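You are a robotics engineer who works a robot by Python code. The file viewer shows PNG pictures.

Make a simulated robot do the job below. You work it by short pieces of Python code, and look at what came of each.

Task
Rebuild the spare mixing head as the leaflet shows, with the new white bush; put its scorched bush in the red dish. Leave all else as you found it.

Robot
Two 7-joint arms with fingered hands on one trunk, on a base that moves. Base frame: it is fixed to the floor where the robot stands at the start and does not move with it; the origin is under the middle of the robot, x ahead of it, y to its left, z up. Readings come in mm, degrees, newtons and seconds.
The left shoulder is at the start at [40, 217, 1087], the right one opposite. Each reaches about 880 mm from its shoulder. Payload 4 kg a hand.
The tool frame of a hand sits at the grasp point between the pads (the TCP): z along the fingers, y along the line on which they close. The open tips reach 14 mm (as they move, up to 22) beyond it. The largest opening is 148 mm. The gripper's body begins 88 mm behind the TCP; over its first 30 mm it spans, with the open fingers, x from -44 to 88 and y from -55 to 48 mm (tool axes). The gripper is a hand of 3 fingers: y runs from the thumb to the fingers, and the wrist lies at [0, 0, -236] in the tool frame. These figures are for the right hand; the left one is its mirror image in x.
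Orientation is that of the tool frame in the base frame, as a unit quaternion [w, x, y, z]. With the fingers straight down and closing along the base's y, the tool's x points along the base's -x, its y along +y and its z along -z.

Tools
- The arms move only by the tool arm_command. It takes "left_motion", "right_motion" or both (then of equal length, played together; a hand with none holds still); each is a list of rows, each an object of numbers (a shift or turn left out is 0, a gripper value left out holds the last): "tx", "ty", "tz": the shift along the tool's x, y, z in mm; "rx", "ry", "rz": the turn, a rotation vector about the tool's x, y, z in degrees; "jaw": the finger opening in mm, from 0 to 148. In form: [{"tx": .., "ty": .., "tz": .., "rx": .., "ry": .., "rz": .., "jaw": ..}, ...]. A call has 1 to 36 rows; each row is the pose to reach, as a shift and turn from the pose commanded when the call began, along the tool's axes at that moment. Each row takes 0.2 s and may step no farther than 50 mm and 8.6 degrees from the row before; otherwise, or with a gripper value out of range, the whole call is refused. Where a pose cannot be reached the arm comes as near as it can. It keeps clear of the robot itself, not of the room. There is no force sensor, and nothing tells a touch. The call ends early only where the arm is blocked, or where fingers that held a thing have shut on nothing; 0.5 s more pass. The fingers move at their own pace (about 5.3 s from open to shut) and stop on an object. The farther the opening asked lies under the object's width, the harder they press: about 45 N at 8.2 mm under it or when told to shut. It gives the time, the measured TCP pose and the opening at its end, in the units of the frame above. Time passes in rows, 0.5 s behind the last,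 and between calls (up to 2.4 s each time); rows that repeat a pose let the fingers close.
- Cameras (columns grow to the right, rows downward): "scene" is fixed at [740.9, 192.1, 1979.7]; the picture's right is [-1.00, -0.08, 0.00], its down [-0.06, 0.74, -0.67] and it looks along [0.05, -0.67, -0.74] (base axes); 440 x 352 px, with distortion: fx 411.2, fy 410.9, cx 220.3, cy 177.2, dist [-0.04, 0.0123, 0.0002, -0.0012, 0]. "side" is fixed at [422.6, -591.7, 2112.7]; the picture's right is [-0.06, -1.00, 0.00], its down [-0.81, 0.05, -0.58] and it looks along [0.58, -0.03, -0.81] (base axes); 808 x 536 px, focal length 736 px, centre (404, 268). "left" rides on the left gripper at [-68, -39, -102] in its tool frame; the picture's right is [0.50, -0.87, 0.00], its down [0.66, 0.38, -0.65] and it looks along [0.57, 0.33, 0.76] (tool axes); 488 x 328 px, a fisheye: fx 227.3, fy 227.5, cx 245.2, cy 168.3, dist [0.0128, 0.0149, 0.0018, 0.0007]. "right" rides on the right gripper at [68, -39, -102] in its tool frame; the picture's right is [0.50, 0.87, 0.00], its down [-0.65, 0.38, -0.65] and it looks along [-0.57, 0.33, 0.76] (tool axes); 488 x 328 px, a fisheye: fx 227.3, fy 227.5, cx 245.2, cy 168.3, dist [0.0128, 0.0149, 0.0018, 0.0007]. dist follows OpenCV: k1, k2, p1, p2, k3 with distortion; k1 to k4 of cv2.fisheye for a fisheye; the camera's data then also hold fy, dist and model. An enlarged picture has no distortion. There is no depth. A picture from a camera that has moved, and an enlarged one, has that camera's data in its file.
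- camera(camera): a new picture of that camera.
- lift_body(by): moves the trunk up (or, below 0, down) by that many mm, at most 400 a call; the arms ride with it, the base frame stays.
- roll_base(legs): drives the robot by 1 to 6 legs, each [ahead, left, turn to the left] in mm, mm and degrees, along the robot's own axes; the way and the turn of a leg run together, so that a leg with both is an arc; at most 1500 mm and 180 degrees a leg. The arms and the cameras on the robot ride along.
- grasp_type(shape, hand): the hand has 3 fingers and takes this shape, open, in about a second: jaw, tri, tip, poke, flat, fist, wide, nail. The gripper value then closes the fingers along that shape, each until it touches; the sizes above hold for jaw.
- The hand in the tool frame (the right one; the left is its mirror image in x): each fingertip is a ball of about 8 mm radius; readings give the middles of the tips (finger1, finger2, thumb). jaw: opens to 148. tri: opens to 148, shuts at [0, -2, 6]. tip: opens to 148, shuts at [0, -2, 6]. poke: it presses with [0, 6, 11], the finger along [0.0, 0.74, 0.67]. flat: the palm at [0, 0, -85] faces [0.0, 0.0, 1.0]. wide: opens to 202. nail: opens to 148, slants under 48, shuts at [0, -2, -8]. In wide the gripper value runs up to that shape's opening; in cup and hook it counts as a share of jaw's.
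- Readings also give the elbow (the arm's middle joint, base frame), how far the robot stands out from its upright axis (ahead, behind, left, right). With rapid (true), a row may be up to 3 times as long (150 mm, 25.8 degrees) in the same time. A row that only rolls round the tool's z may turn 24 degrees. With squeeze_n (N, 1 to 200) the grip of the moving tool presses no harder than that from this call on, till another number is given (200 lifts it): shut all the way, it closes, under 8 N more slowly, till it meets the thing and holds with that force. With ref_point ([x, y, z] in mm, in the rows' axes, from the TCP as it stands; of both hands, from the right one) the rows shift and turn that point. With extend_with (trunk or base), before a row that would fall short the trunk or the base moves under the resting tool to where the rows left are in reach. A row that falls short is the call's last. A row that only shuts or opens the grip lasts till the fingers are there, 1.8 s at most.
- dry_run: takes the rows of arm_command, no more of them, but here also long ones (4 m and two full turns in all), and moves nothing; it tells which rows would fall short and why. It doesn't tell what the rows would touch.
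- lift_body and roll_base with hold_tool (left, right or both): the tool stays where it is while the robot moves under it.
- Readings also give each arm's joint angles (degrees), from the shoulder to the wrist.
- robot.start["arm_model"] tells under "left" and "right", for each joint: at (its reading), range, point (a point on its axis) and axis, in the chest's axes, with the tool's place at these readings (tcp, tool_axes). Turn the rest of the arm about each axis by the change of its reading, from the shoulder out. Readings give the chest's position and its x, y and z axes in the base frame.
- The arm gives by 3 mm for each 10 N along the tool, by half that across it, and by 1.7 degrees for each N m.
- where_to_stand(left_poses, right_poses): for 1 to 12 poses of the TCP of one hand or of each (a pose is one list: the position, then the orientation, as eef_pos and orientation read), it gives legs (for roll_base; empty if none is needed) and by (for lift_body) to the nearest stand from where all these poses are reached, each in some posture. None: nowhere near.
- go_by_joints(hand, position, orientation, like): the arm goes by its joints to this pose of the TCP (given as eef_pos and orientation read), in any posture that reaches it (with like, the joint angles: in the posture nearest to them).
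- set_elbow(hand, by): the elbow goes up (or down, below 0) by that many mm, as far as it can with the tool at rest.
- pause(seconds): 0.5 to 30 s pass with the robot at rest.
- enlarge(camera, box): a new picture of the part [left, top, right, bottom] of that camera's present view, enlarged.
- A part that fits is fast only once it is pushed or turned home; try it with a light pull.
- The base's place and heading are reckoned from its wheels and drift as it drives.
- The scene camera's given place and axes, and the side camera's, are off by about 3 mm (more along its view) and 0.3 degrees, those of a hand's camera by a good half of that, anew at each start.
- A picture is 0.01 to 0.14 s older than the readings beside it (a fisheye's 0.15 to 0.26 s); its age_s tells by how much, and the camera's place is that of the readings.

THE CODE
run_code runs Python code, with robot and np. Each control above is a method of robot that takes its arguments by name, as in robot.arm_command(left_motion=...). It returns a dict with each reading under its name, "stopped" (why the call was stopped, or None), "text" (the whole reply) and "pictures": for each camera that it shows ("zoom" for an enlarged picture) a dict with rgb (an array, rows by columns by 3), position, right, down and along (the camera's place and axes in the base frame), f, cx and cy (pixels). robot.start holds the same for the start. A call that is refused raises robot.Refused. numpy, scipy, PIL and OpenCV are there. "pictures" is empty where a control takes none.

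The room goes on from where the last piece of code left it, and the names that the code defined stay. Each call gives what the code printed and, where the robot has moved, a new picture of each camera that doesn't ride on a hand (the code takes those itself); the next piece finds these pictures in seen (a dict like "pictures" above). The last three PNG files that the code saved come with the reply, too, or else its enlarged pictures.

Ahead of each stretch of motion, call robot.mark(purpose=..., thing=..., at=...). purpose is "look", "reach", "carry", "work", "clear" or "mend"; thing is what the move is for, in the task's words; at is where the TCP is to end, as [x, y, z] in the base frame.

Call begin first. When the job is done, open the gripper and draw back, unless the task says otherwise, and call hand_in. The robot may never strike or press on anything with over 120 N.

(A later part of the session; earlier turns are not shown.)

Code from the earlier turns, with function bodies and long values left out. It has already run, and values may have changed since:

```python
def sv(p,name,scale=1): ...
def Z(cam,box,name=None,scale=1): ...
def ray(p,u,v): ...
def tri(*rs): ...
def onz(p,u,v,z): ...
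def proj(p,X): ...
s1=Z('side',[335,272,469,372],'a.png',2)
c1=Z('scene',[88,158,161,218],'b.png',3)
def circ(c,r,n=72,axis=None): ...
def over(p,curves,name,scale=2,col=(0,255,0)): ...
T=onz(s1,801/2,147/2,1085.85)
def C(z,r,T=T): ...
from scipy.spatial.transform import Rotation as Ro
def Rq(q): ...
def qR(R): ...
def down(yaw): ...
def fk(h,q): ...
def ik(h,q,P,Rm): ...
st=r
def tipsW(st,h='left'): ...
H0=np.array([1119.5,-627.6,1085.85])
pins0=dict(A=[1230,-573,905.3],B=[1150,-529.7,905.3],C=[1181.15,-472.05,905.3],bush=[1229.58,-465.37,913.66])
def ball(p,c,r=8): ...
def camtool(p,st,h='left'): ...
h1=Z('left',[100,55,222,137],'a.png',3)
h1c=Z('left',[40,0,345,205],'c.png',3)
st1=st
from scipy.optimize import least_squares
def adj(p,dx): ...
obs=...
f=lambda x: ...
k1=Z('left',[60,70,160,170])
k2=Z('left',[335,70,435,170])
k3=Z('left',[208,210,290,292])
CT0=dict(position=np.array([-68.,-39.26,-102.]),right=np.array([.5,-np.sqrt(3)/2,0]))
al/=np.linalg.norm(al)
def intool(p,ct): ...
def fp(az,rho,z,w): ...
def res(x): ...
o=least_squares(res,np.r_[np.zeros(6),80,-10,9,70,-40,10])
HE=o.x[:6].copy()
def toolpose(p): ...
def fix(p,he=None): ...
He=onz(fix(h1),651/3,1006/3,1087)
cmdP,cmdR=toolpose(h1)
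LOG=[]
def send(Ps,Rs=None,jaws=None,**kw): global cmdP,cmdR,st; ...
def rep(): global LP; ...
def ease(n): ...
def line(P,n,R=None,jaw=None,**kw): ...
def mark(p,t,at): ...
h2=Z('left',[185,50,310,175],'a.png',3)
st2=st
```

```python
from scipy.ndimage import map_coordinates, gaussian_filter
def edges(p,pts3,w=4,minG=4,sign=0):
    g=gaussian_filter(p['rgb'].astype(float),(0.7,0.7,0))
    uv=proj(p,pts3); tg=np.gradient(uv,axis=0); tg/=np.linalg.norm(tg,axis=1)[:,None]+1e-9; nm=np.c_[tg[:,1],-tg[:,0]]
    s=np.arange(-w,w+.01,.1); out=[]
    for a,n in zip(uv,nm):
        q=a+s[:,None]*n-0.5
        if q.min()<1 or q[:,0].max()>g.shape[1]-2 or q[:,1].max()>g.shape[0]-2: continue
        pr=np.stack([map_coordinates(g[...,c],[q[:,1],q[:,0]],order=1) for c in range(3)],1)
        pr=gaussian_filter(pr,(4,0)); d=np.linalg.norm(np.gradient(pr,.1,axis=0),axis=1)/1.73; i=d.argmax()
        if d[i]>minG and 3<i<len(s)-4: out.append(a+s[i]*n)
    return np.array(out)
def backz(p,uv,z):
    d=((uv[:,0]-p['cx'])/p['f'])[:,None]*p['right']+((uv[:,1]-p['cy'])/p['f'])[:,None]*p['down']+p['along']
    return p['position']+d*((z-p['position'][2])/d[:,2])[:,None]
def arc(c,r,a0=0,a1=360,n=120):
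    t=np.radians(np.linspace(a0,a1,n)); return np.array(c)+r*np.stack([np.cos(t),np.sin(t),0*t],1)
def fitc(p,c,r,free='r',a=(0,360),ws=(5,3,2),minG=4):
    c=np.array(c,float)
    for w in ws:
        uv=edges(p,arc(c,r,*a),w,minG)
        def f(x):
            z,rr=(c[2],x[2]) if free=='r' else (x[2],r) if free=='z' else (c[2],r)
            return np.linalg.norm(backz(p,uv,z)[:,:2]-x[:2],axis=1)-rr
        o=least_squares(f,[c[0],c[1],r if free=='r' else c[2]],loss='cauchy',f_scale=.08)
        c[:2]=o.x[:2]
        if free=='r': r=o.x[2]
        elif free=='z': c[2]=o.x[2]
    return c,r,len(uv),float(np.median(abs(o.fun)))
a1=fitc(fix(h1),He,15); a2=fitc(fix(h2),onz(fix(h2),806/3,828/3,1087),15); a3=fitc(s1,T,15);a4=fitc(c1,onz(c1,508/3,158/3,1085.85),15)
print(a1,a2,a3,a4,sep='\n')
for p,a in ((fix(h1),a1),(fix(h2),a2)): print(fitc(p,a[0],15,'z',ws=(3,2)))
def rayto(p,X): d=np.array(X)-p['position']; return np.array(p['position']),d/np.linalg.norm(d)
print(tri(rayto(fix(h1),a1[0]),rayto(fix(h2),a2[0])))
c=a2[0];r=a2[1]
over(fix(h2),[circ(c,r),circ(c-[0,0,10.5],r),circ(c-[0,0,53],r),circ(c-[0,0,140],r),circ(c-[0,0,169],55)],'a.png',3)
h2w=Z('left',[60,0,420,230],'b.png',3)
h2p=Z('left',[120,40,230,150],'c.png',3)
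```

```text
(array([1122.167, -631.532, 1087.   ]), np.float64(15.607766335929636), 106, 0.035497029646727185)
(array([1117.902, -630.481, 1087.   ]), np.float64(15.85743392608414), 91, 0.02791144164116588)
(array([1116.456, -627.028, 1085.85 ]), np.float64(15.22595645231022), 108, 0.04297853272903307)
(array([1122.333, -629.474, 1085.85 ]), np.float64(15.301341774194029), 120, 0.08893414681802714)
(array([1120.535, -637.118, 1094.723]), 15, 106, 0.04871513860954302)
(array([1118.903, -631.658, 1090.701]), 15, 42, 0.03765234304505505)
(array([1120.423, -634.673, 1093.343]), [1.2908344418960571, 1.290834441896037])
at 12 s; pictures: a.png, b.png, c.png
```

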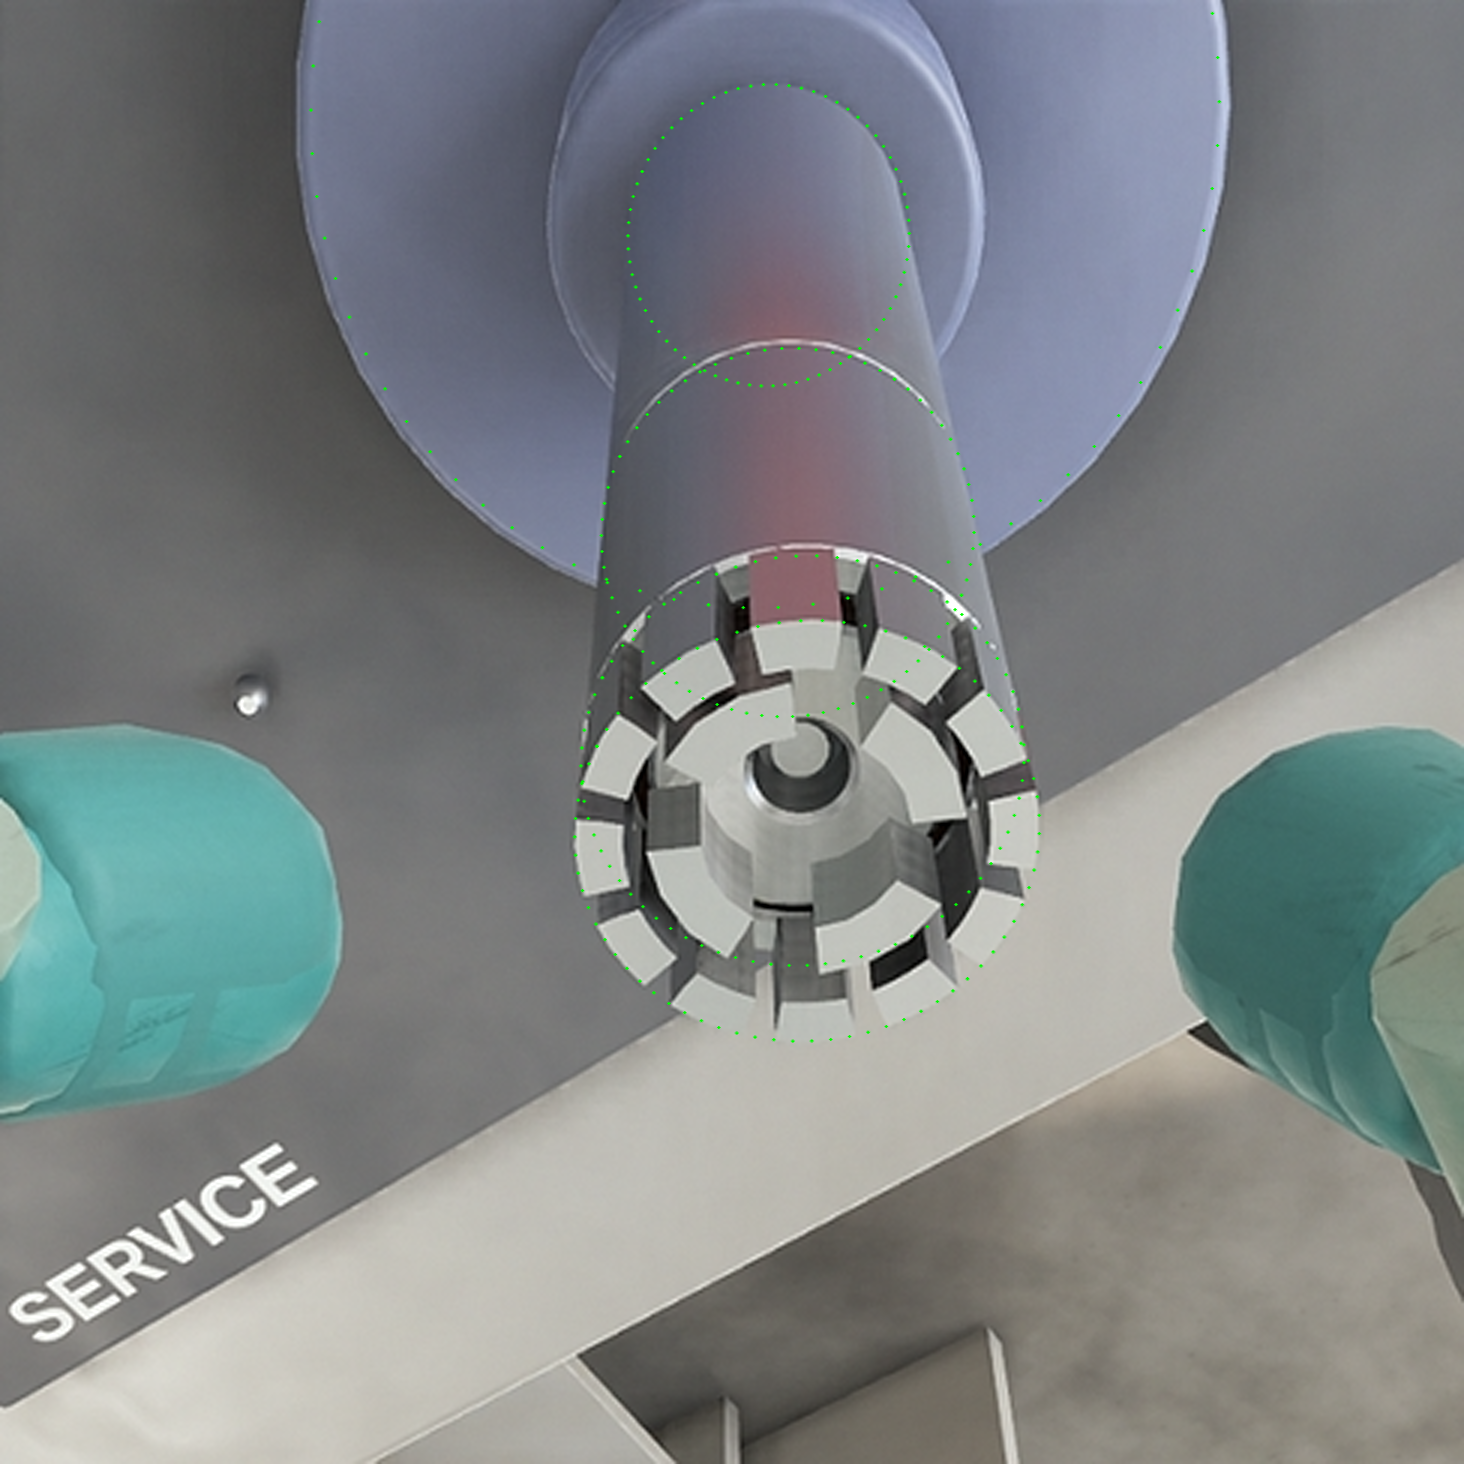

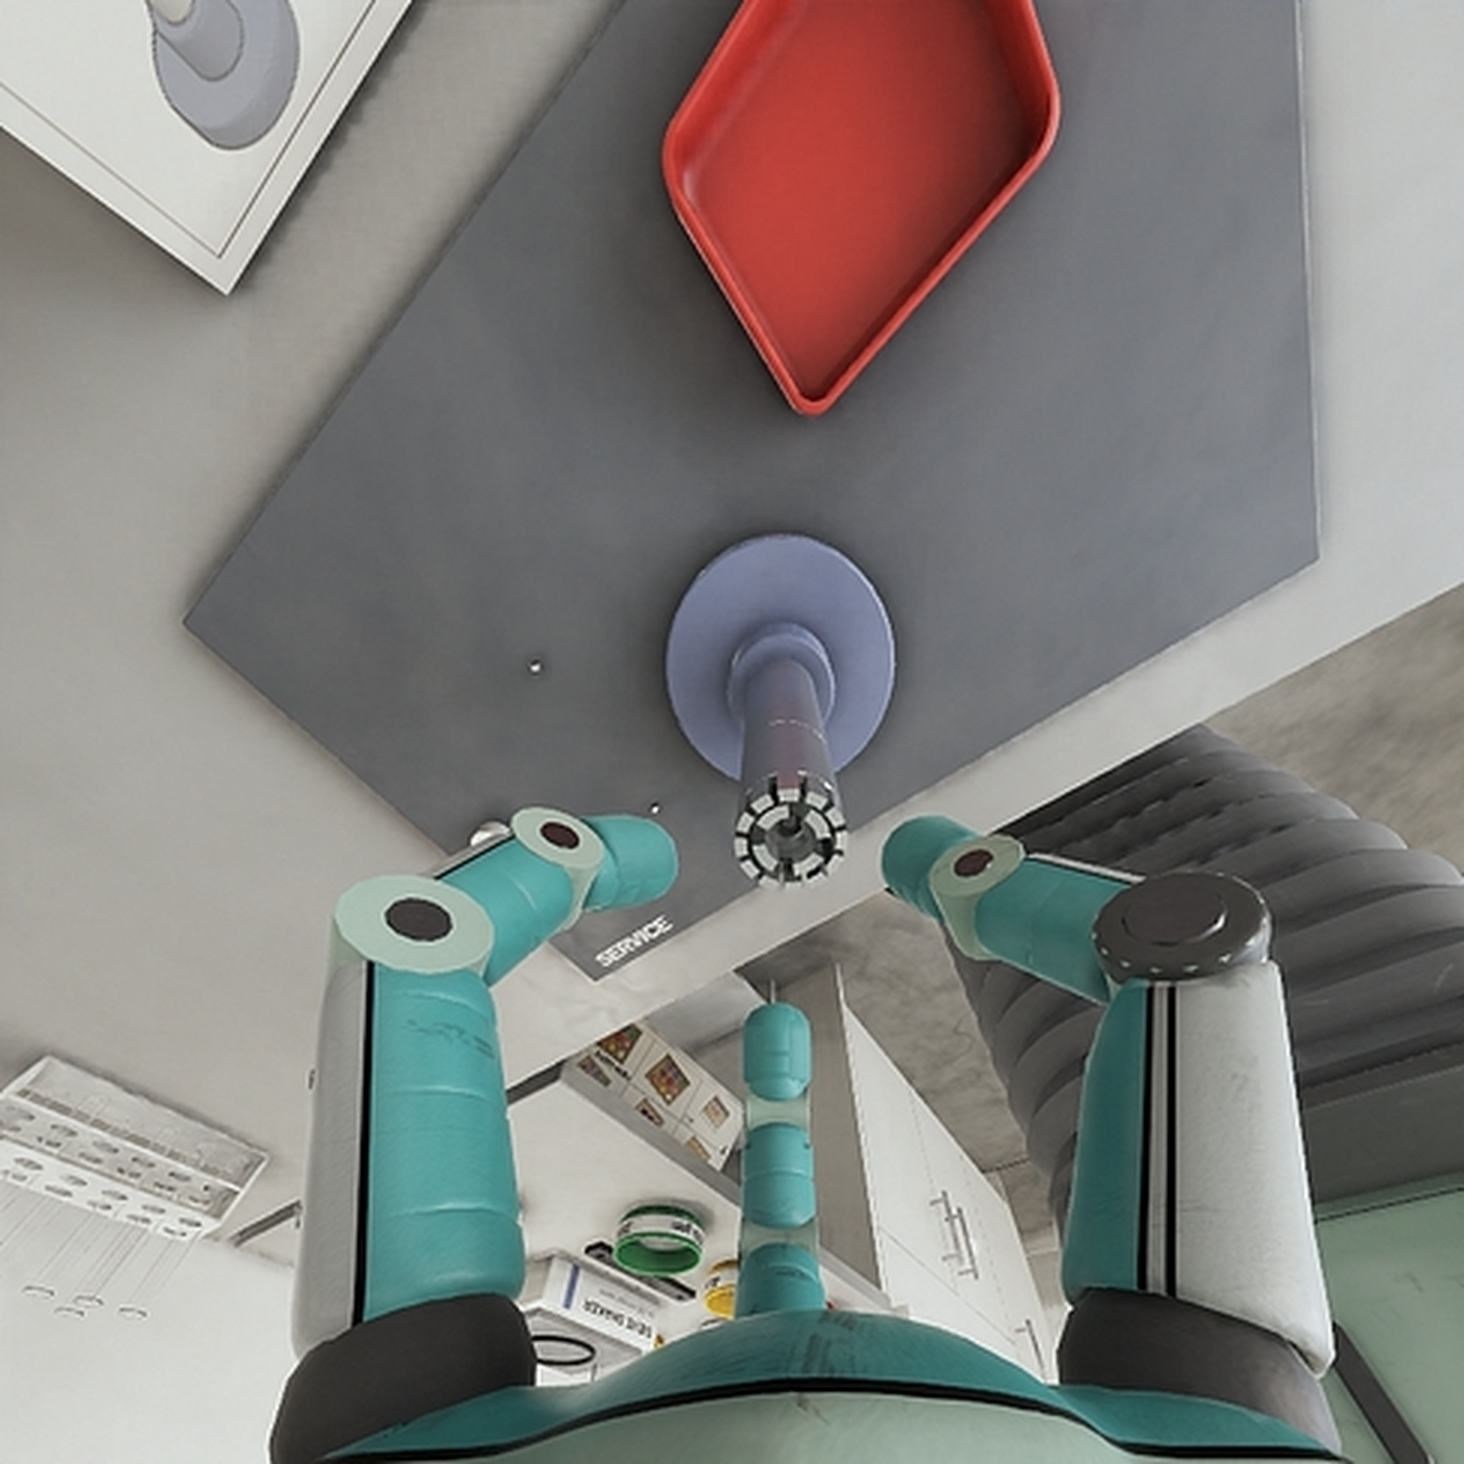

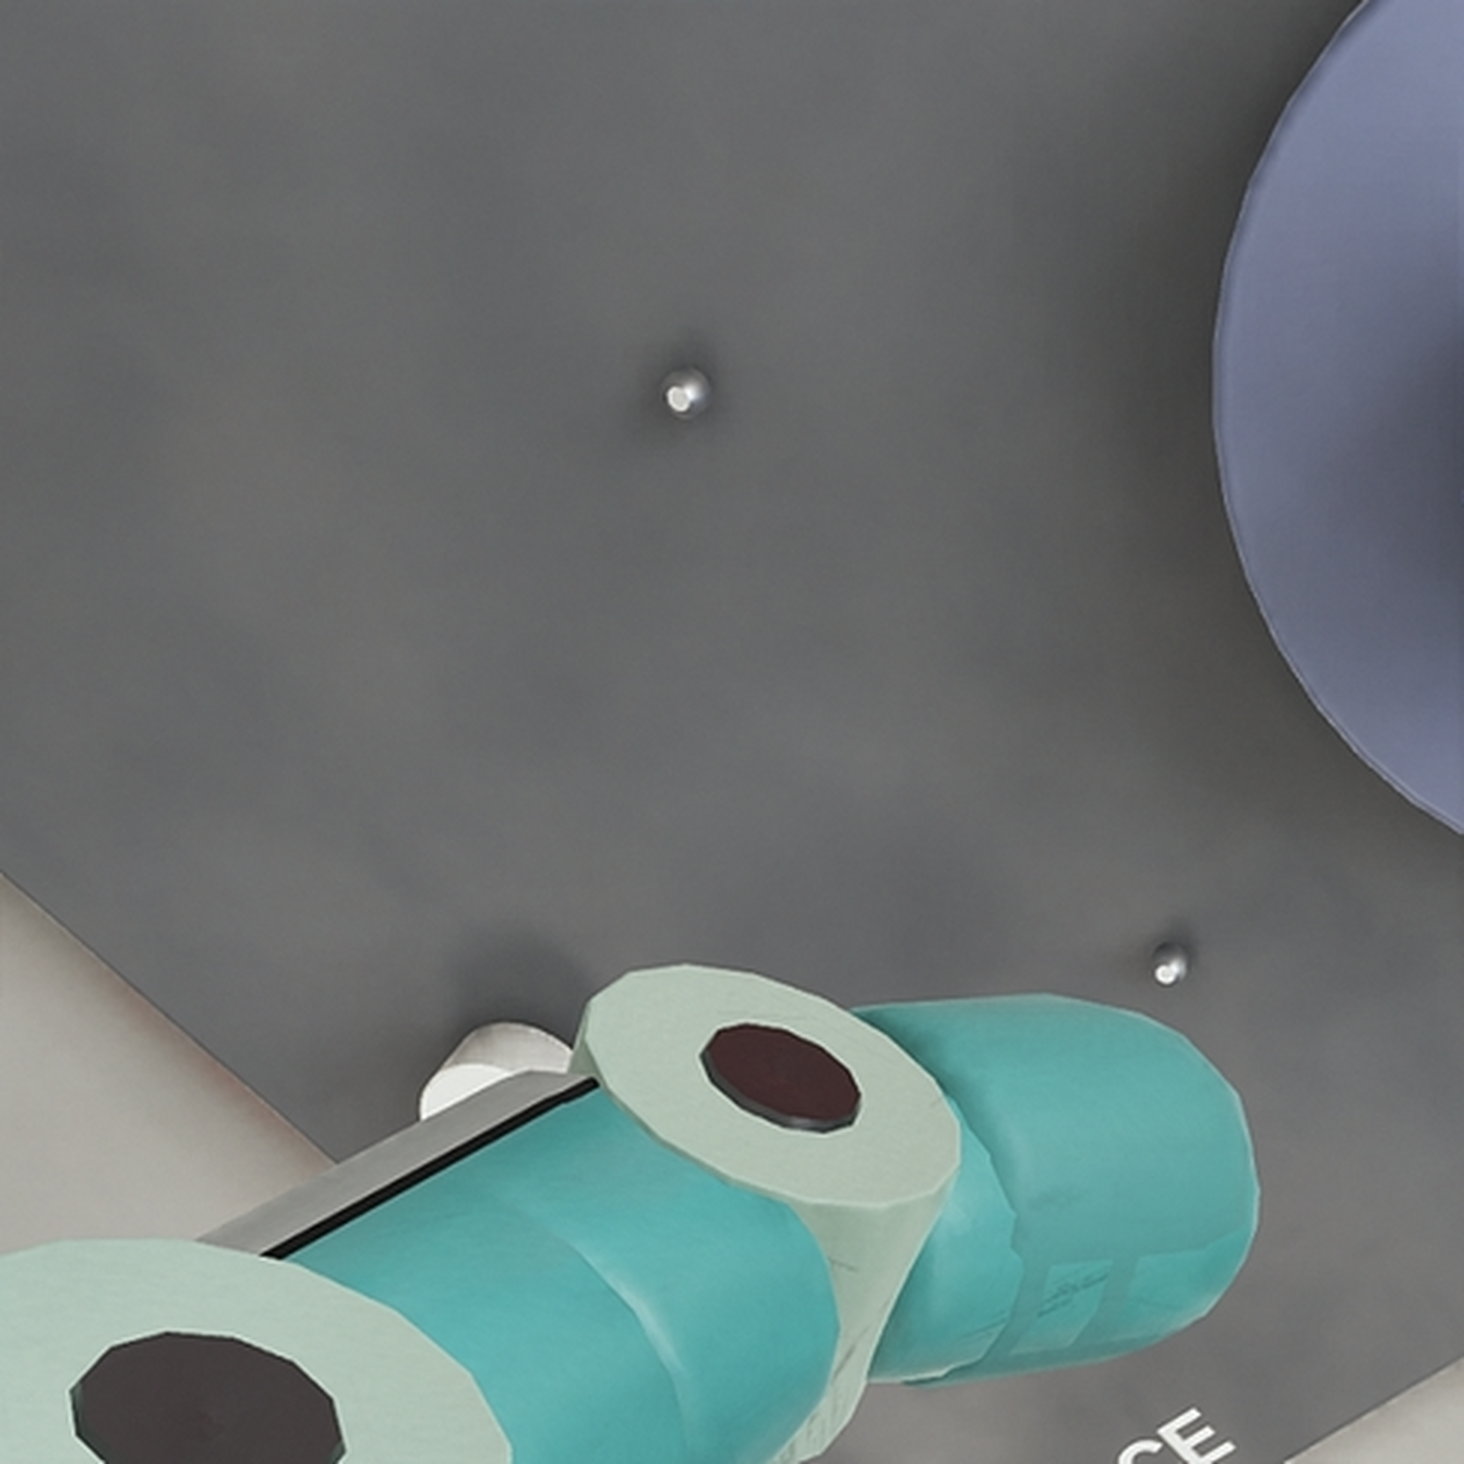

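```python
k4=Z('left',[105,75,220,190]);k5=Z('left',[280,75,395,190]);k6=Z('left',[195,170,305,285])
for k,n in ((k4,'a'),(k5,'b'),(k6,'c')):
    kk=intool(k,adj(CT0,HE)); over(kk,[ball(kk,np.array(t)) for t in st['left_fingertips']],n+'.png',2)
```

```text
at 12 s; pictures: a.png, b.png, c.png
```

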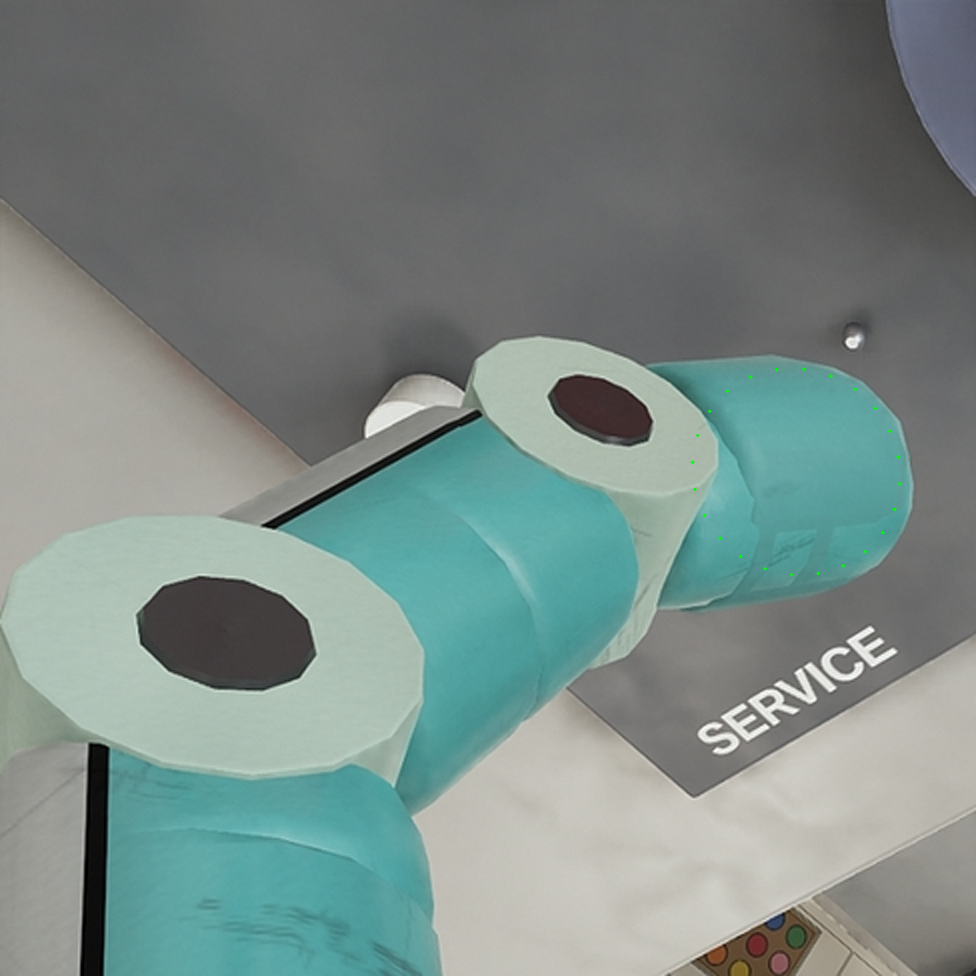

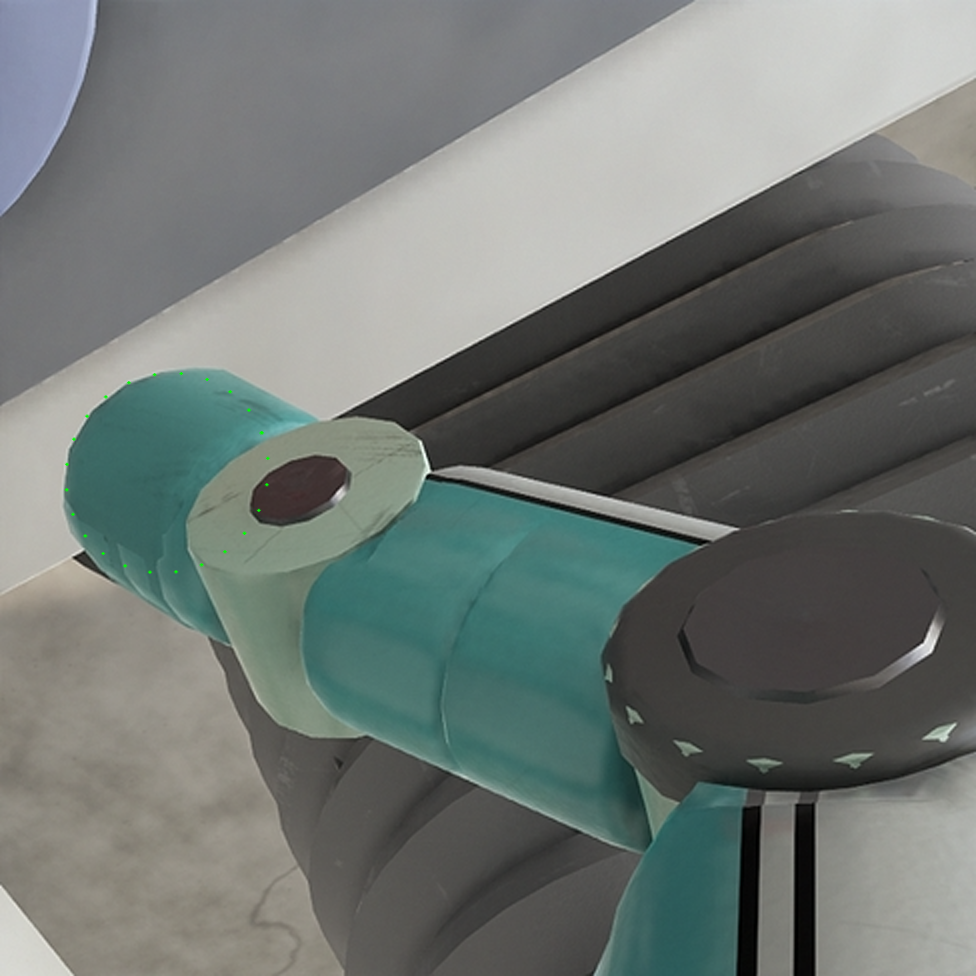

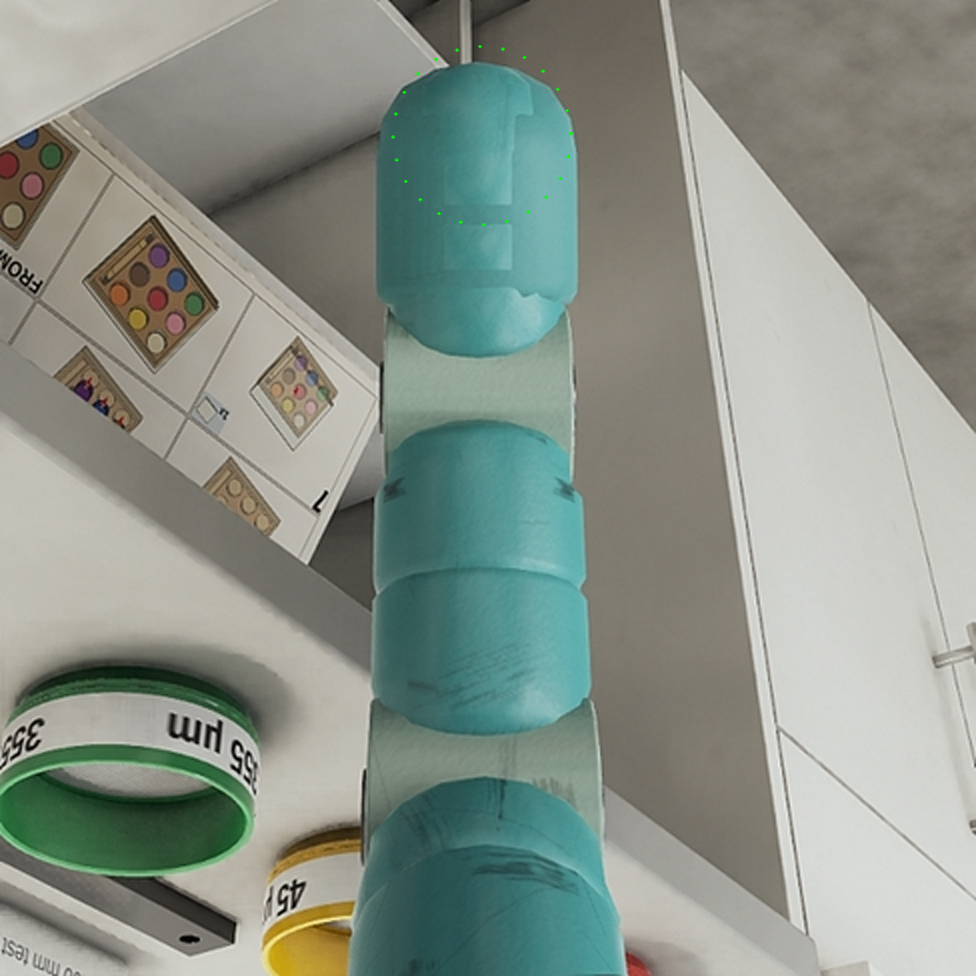

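```python
def res(x):
    ct=adj(CT0,x[:6]);r1,z1,w1,r2,z2,w2,r3,z3,r4,z4,rb=x[6:17]; dt=x[17:].reshape(3,2)
    O=[(k1,(559,383),fp(150,r1,z1,w1)),(k2,(467,387),fp(270,r1,z1,-w1)),(k3,(366,425),fp(30,r1,z1,w1)),(k3,(605,425),fp(30,r1,z1,-w1)),(k1,(475,732),fp(150,r2,z2,w2)),(k3,(335,820),fp(30,r2,z2,w2)),(k3,(657,820),fp(30,r2,z2,-w2)),
       (k4,(602,409),fp(150,r3,z3,w1)),(k6,(380,398),fp(30,r3,z3,w1)),(k6,(577,398),fp(30,r3,z3,-w1)),(k4,(226,632),fp(150,r4,z4,w2)),(k6,(362,815),fp(30,r4,z4,w2)),(k6,(606,815),fp(30,r4,z4,-w2))]
    e=[(proj(intool(p,ct),X)[0]-np.array(uv)/2)/1.0 for p,uv,X in O]
    S=[(k4,150,[(826,369),(862,388),(900,421),(913,492),(905,535),(885,565)]),(k6,30,[(478,61),(440,68),(398,92),(520,70),(556,92)]),(k5,270,[(190,367),(134,375),(102,396),(72,430),(63,485),(67,520),(85,551)])]
    for i,(p,az,uvs) in enumerate(S):
        c=fp(az,34.5+dt[i,0],5.75+dt[i,1],0)
        for u,v in uvs:
            o_,d=ray(intool(p,ct),u/2,v/2); e.append([(np.linalg.norm(np.cross(c-o_,d))-rb)/0.5])
    e.append([(np.hypot(82-r1,5.75-z1)-np.hypot(34.5-r3,5.75-z3))/0.3,(np.hypot(r2-r1,z2-z1)-np.hypot(r4-r3,z4-z3))/0.2])
    return np.r_[np.concatenate(e),x[:3]/2,x[3:6]/0.2,dt.ravel()/0.2,(rb-8.3)/0.5]
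o=least_squares(res,np.r_[HE,77,-17,8.7,66,-48,9.4,50,-12,64,-45,8.3,np.zeros(6)]);print(o.x,o.fun,np.sqrt(np.diag(np.linalg.inv(o.jac.T@o.jac))),sep='\n')
HE2=o.x[:6].copy()
for z in (1092,1093,1094): print(fitc(fix(h2,HE2),onz(fix(h2,HE2),806/3,828/3,z),15.2))
```

```text
[ -1.407   2.212   1.134  -0.265   0.375   0.15   77.72  -15.811   8.668  66.195 -47.076   9.457  48.812 -10.463  58.062 -42.516   8.841   0.017
  -0.021   0.104  -0.1     0.053   0.147]
[-1.547 -0.092 -1.057 -0.004  0.45  -0.455  0.477 -0.534  0.446 -0.459  0.01   0.393 -0.703  0.349  0.11  -0.132  0.577  0.532  0.356  0.438  0.384
 -0.508  0.198  0.344 -0.133  0.294 -0.048 -0.443  0.248 -0.589 -0.002  0.276 -0.928 -0.712  0.609 -0.801  0.182  1.07   1.172  0.87   0.985 -0.194
 -0.14  -0.475  1.185 -0.2   -0.703  1.106  0.567 -1.323  1.873  0.751  0.085 -0.106  0.522 -0.501  0.263  0.733  1.082]
[0.461 0.34  0.965 0.098 0.081 0.067 0.481 0.554 0.089 0.418 0.683 0.087 0.316 0.538 0.375 0.661 0.203 0.179 0.193 0.191 0.192 0.174 0.192]
(array([1119.709, -633.5  , 1092.   ]), np.float64(15.192805951896451), 91, 0.026858817131959256)
(array([1119.994, -633.957, 1093.   ]), np.float64(15.084338384533142), 91, 0.02366076555888874)
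(array([1120.28 , -634.417, 1094.   ]), np.float64(14.975988984608504), 91, 0.022061620962226414)
at 12 s; pictures: none, as the robot has not moved
```

```python
HE=HE2.copy()
cmdP=np.array([1121.55,-628.9,1131.3])
HX=np.array([1120.2,-634.1])
mark('reach','slotted outer sleeve of the mixing head',[*HX,1076])
s=ease(7); p0=cmdP.copy()
Ps=[np.r_[p0[:2]+(HX-p0[:2])*min(1,2*k),p0[2]+(1076-p0[2])*k] for k in s]
send(Ps,jaws=42)
h3=Z('left',[170,100,330,260]); st3=st
a=fitc(fix(h3),[*HX,1092.5],15.15,'z',ws=(8,4,2)); print(a)
over(fix(h3),[circ(a[0],15.15)],'a.png',2)
s4=Z('side',[335,255,469,344],'b.png',2)
```

```text
t 14.0 cmd [1120.2 -634.1 1076. ] read [1117.8, -637.9, 1076.2] campose [1118.04 -635.25 1074.6 ] zaxis [ 0.001  0.002 -1.   ] w 42.1 tips [[-25.3, 13.4, 5.7], [25.4, 13.8, 6.1], [-0.3, -29.1, 5.7]] chest [628.8, -522.7, 1186.0]
(array([1118.245, -630.917, 1089.796]), 15.15, 53, 0.17199131797478096)
at 14 s; pictures: scene, side, a.png, b.png
```

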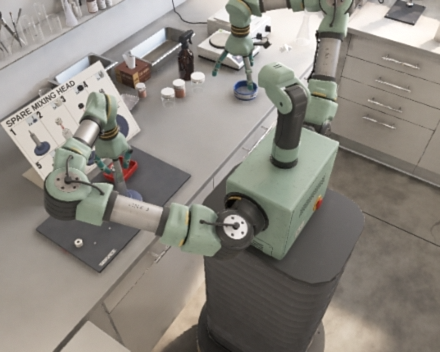

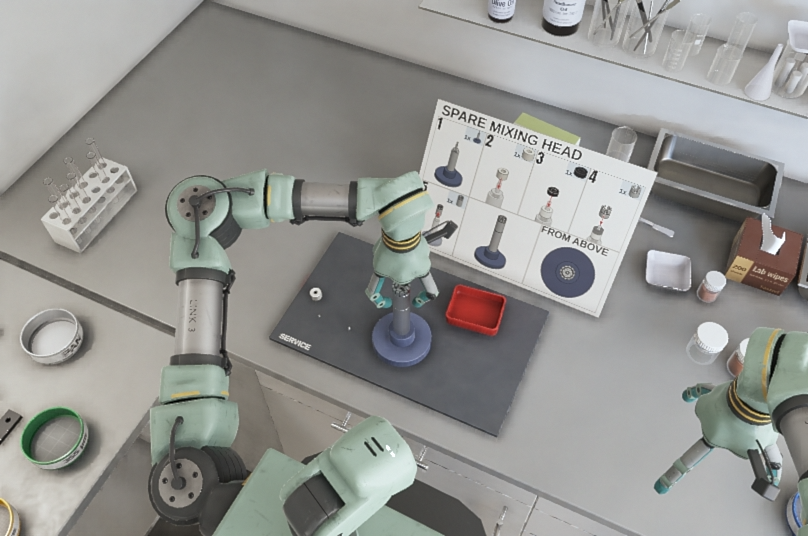

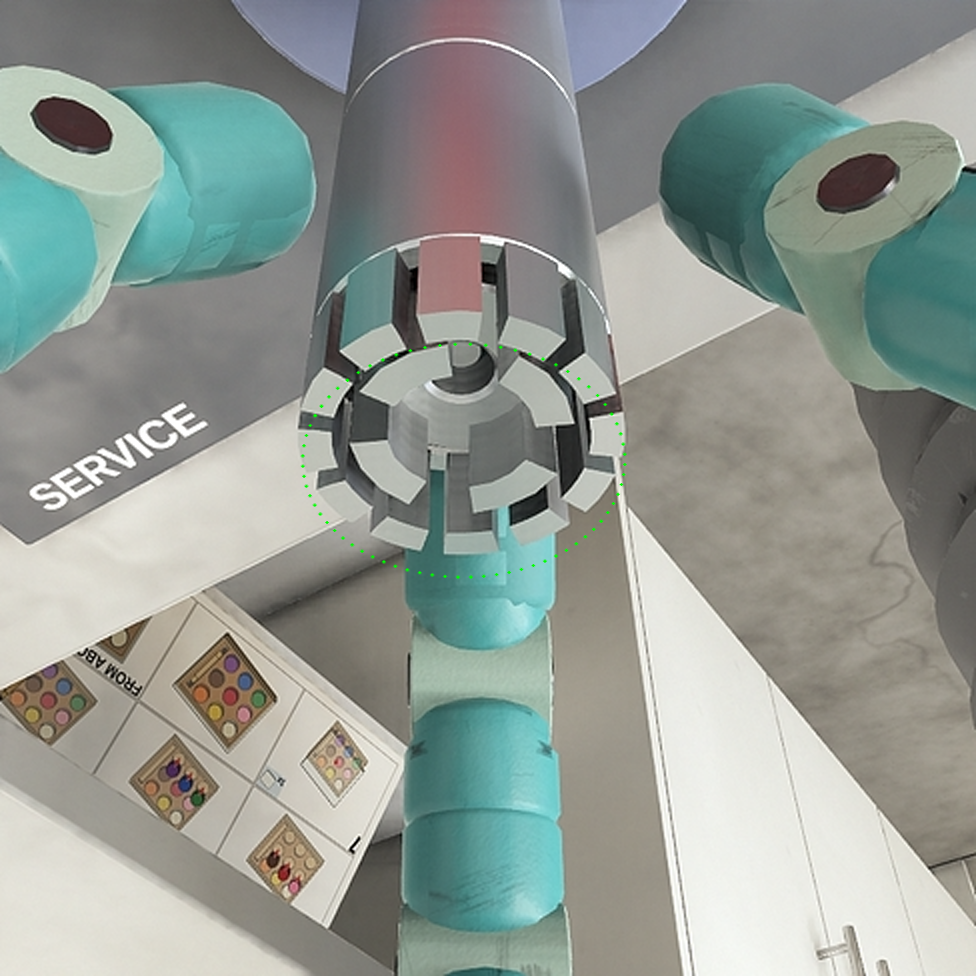

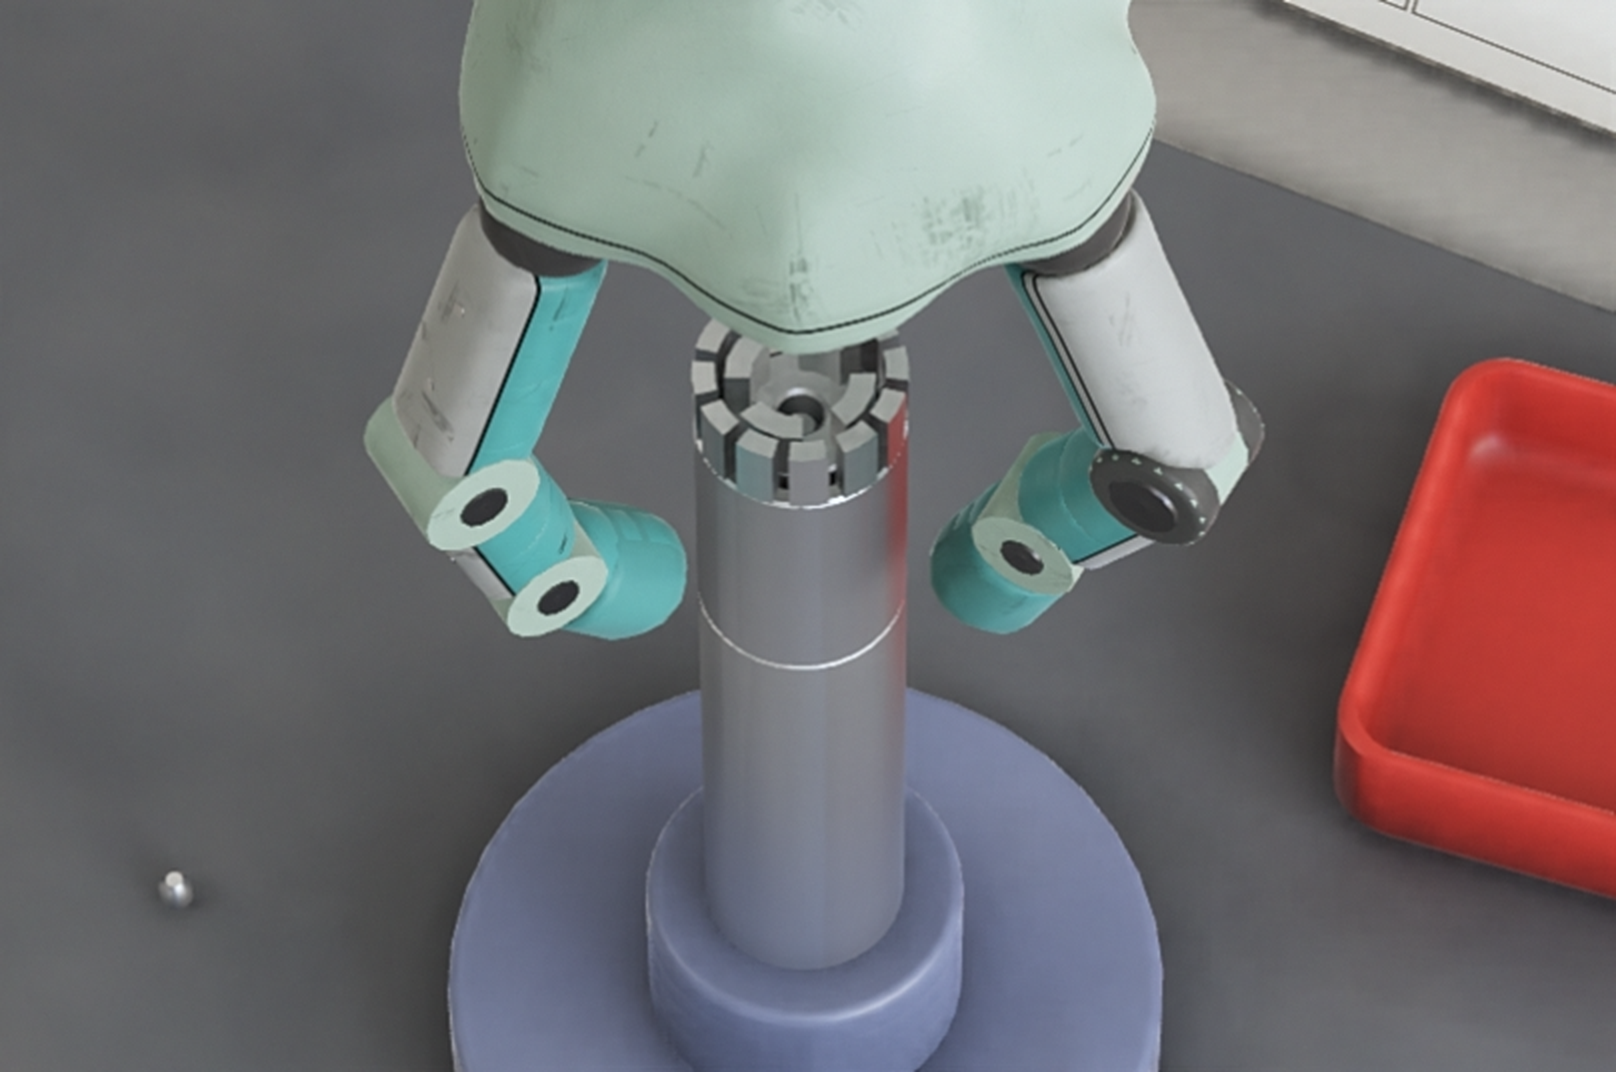

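```python
print(toolpose(h3)[0])
r=robot.camera(camera='left'); print(r['text']); print(toolpose(r['pictures']['left'])[0])
R0=down(-33)
def rel(p,R=None):
    # picture with the camera placed relative to the TCP (origin), base axes
    R=toolpose(p)[1] if R is None else R; ct=adj(CT0,HE); q=dict(p); q['position']=R.apply(ct['position'])
    for k in ('right','down','along'): q[k]=R.apply(ct[k])
    return q
h3b=Z('left',[170,100,330,260])
for h in (h3,h3b):
    p=rel(h); a=fitc(p,onz(p,461/2,437/2,16),15.15,'z',ws=(6,4,2)); print(a,toolpose(h)[0],toolpose(h)[1].as_euler('zyx',degrees=True))
over(p,[circ(a[0],15.15),circ(a[0]-[0,0,53],15.15),circ(a[0]-[0,0,11],15.15)],'a.png',2)
p=rel(h2); print(fitc(p,onz(p,806/3,828/3,-39),15.15,'z'),toolpose(h2)[0],toolpose(h2)[1].as_euler('zyx',degrees=True),toolpose(h2w)[0])
s4b=Z('side',[335,255,469,344],'b.png',2)
```

```text
[1118.045 -635.245 1074.602]
taken
[1118.045 -635.245 1074.602]
(array([ 2.006,  1.285, 15.258]), 15.15, 103, 0.041148312866145176) [1118.045 -635.245 1074.602] [-147.134    0.031 -179.901]
(array([ 2.012,  1.284, 15.262]), 15.15, 102, 0.04346346879837615) [1118.045 -635.245 1074.602] [-147.134    0.031 -179.901]
(array([ -1.765,  -4.855, -39.007]), 15.15, 91, 0.027709419515099754) [1121.586 -628.826 1131.4  ] [-147.118    0.043 -179.896] [1121.586 -628.826 1131.4  ]
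at 14 s; pictures: a.png, b.png
```

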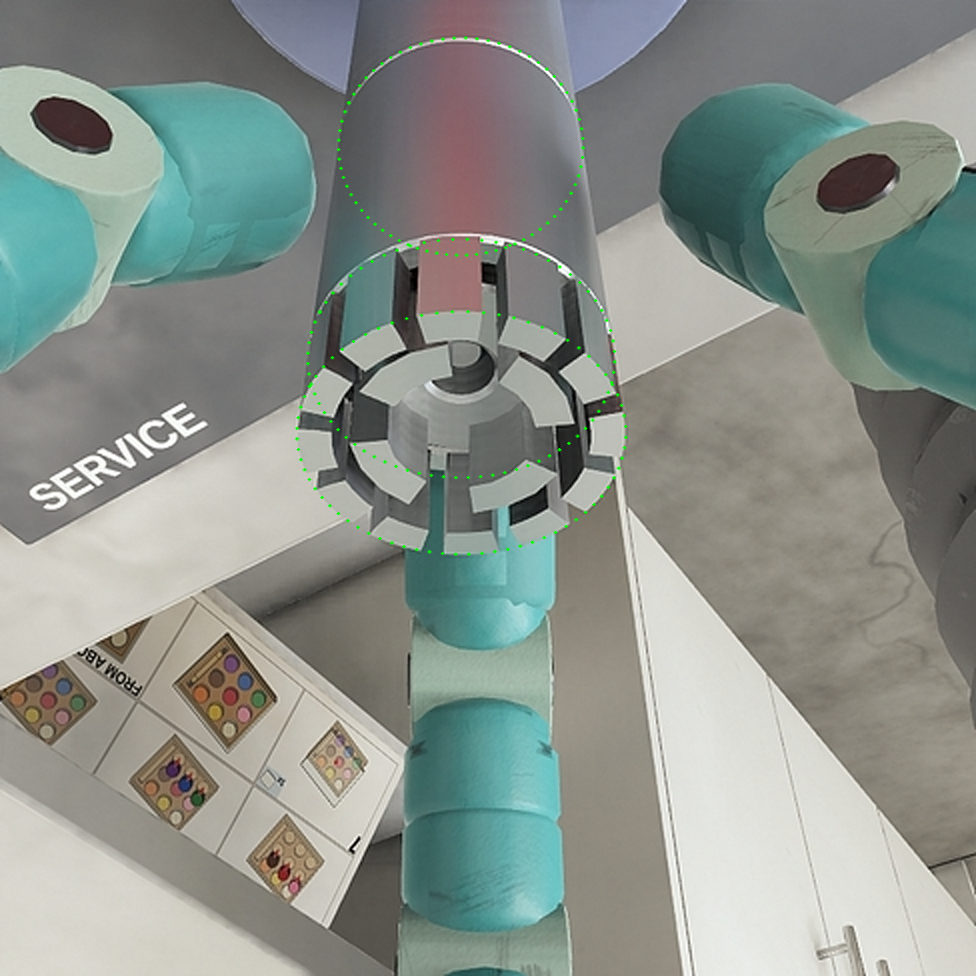

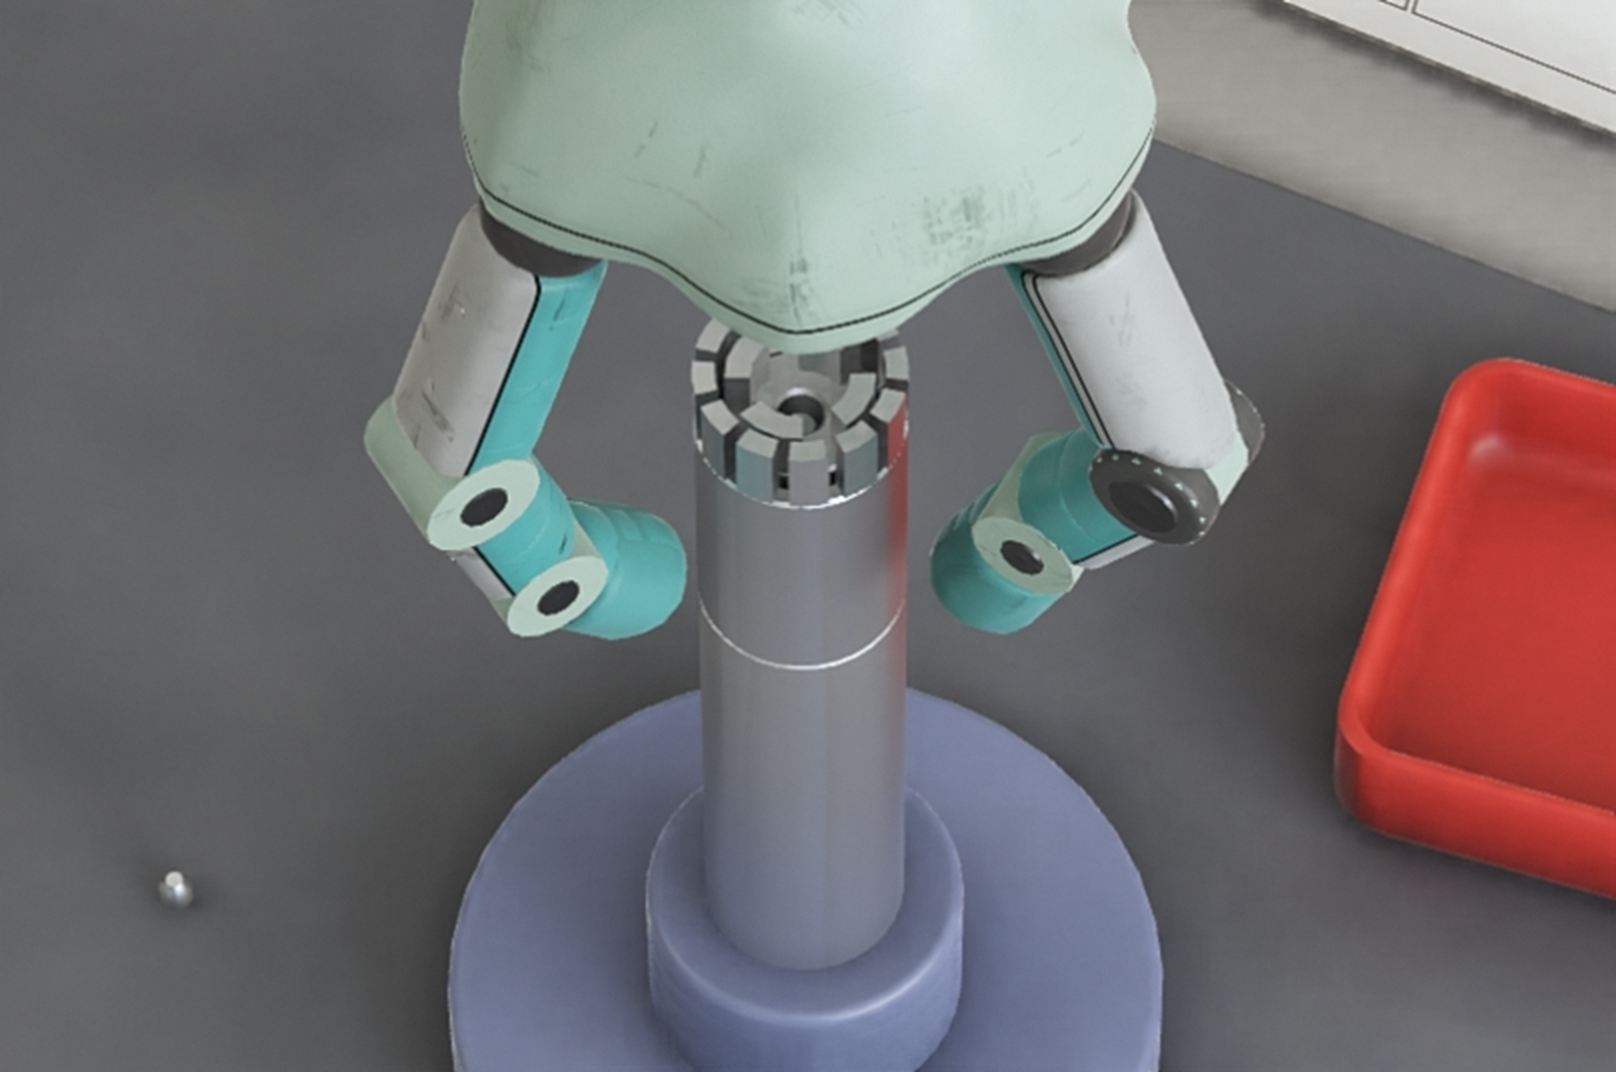

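```python
def fkW(st):
    p,R,_,_=fk('left',st['left_joint angles']); A=np.array(st['chest axes']).T
    return np.array(st['chest position'])+A@p
print(fkW(st1),fkW(st2),fkW(st3))
line(cmdP+[2.0,1.2,0],2,jaw=35)
h4=Z('left',[170,100,330,260]);p=rel(h4); a=fitc(p,[0.3,0.2,15.2],15.15,'z',ws=(8,6,4,2)); print(a,toolpose(h4)[0]+a[0],fkW(st))
over(p,[circ(a[0],15.15),circ(a[0]-[0,0,53],15.15)],'a.png',2)
s5=Z('side',[335,255,469,344],'b.png',2)
```

```text
[1035.559 -704.917 1187.648] [1118.805 -626.359 1134.992] [1116.306 -633.646 1079.674]
t 15.0 cmd [1122.2 -632.9 1076. ] read [1119.6, -635.7, 1075.5] campose [1120.45 -634.31 1075.6 ] zaxis [-0.001  0.003 -1.   ] w 34.9 tips [[-17.7, 9.3, 4.3], [17.0, 8.8, 2.6], [-0.1, -21.7, 3.8]] chest [628.6, -522.9, 1186.0]
(array([-0.099, -0.306, 17.094]), 15.15, 102, 0.05385659564078793) [1120.347 -634.613 1092.692] [1118.045 -631.735 1079.017]
at 15 s; pictures: scene, side, a.png, b.png
```

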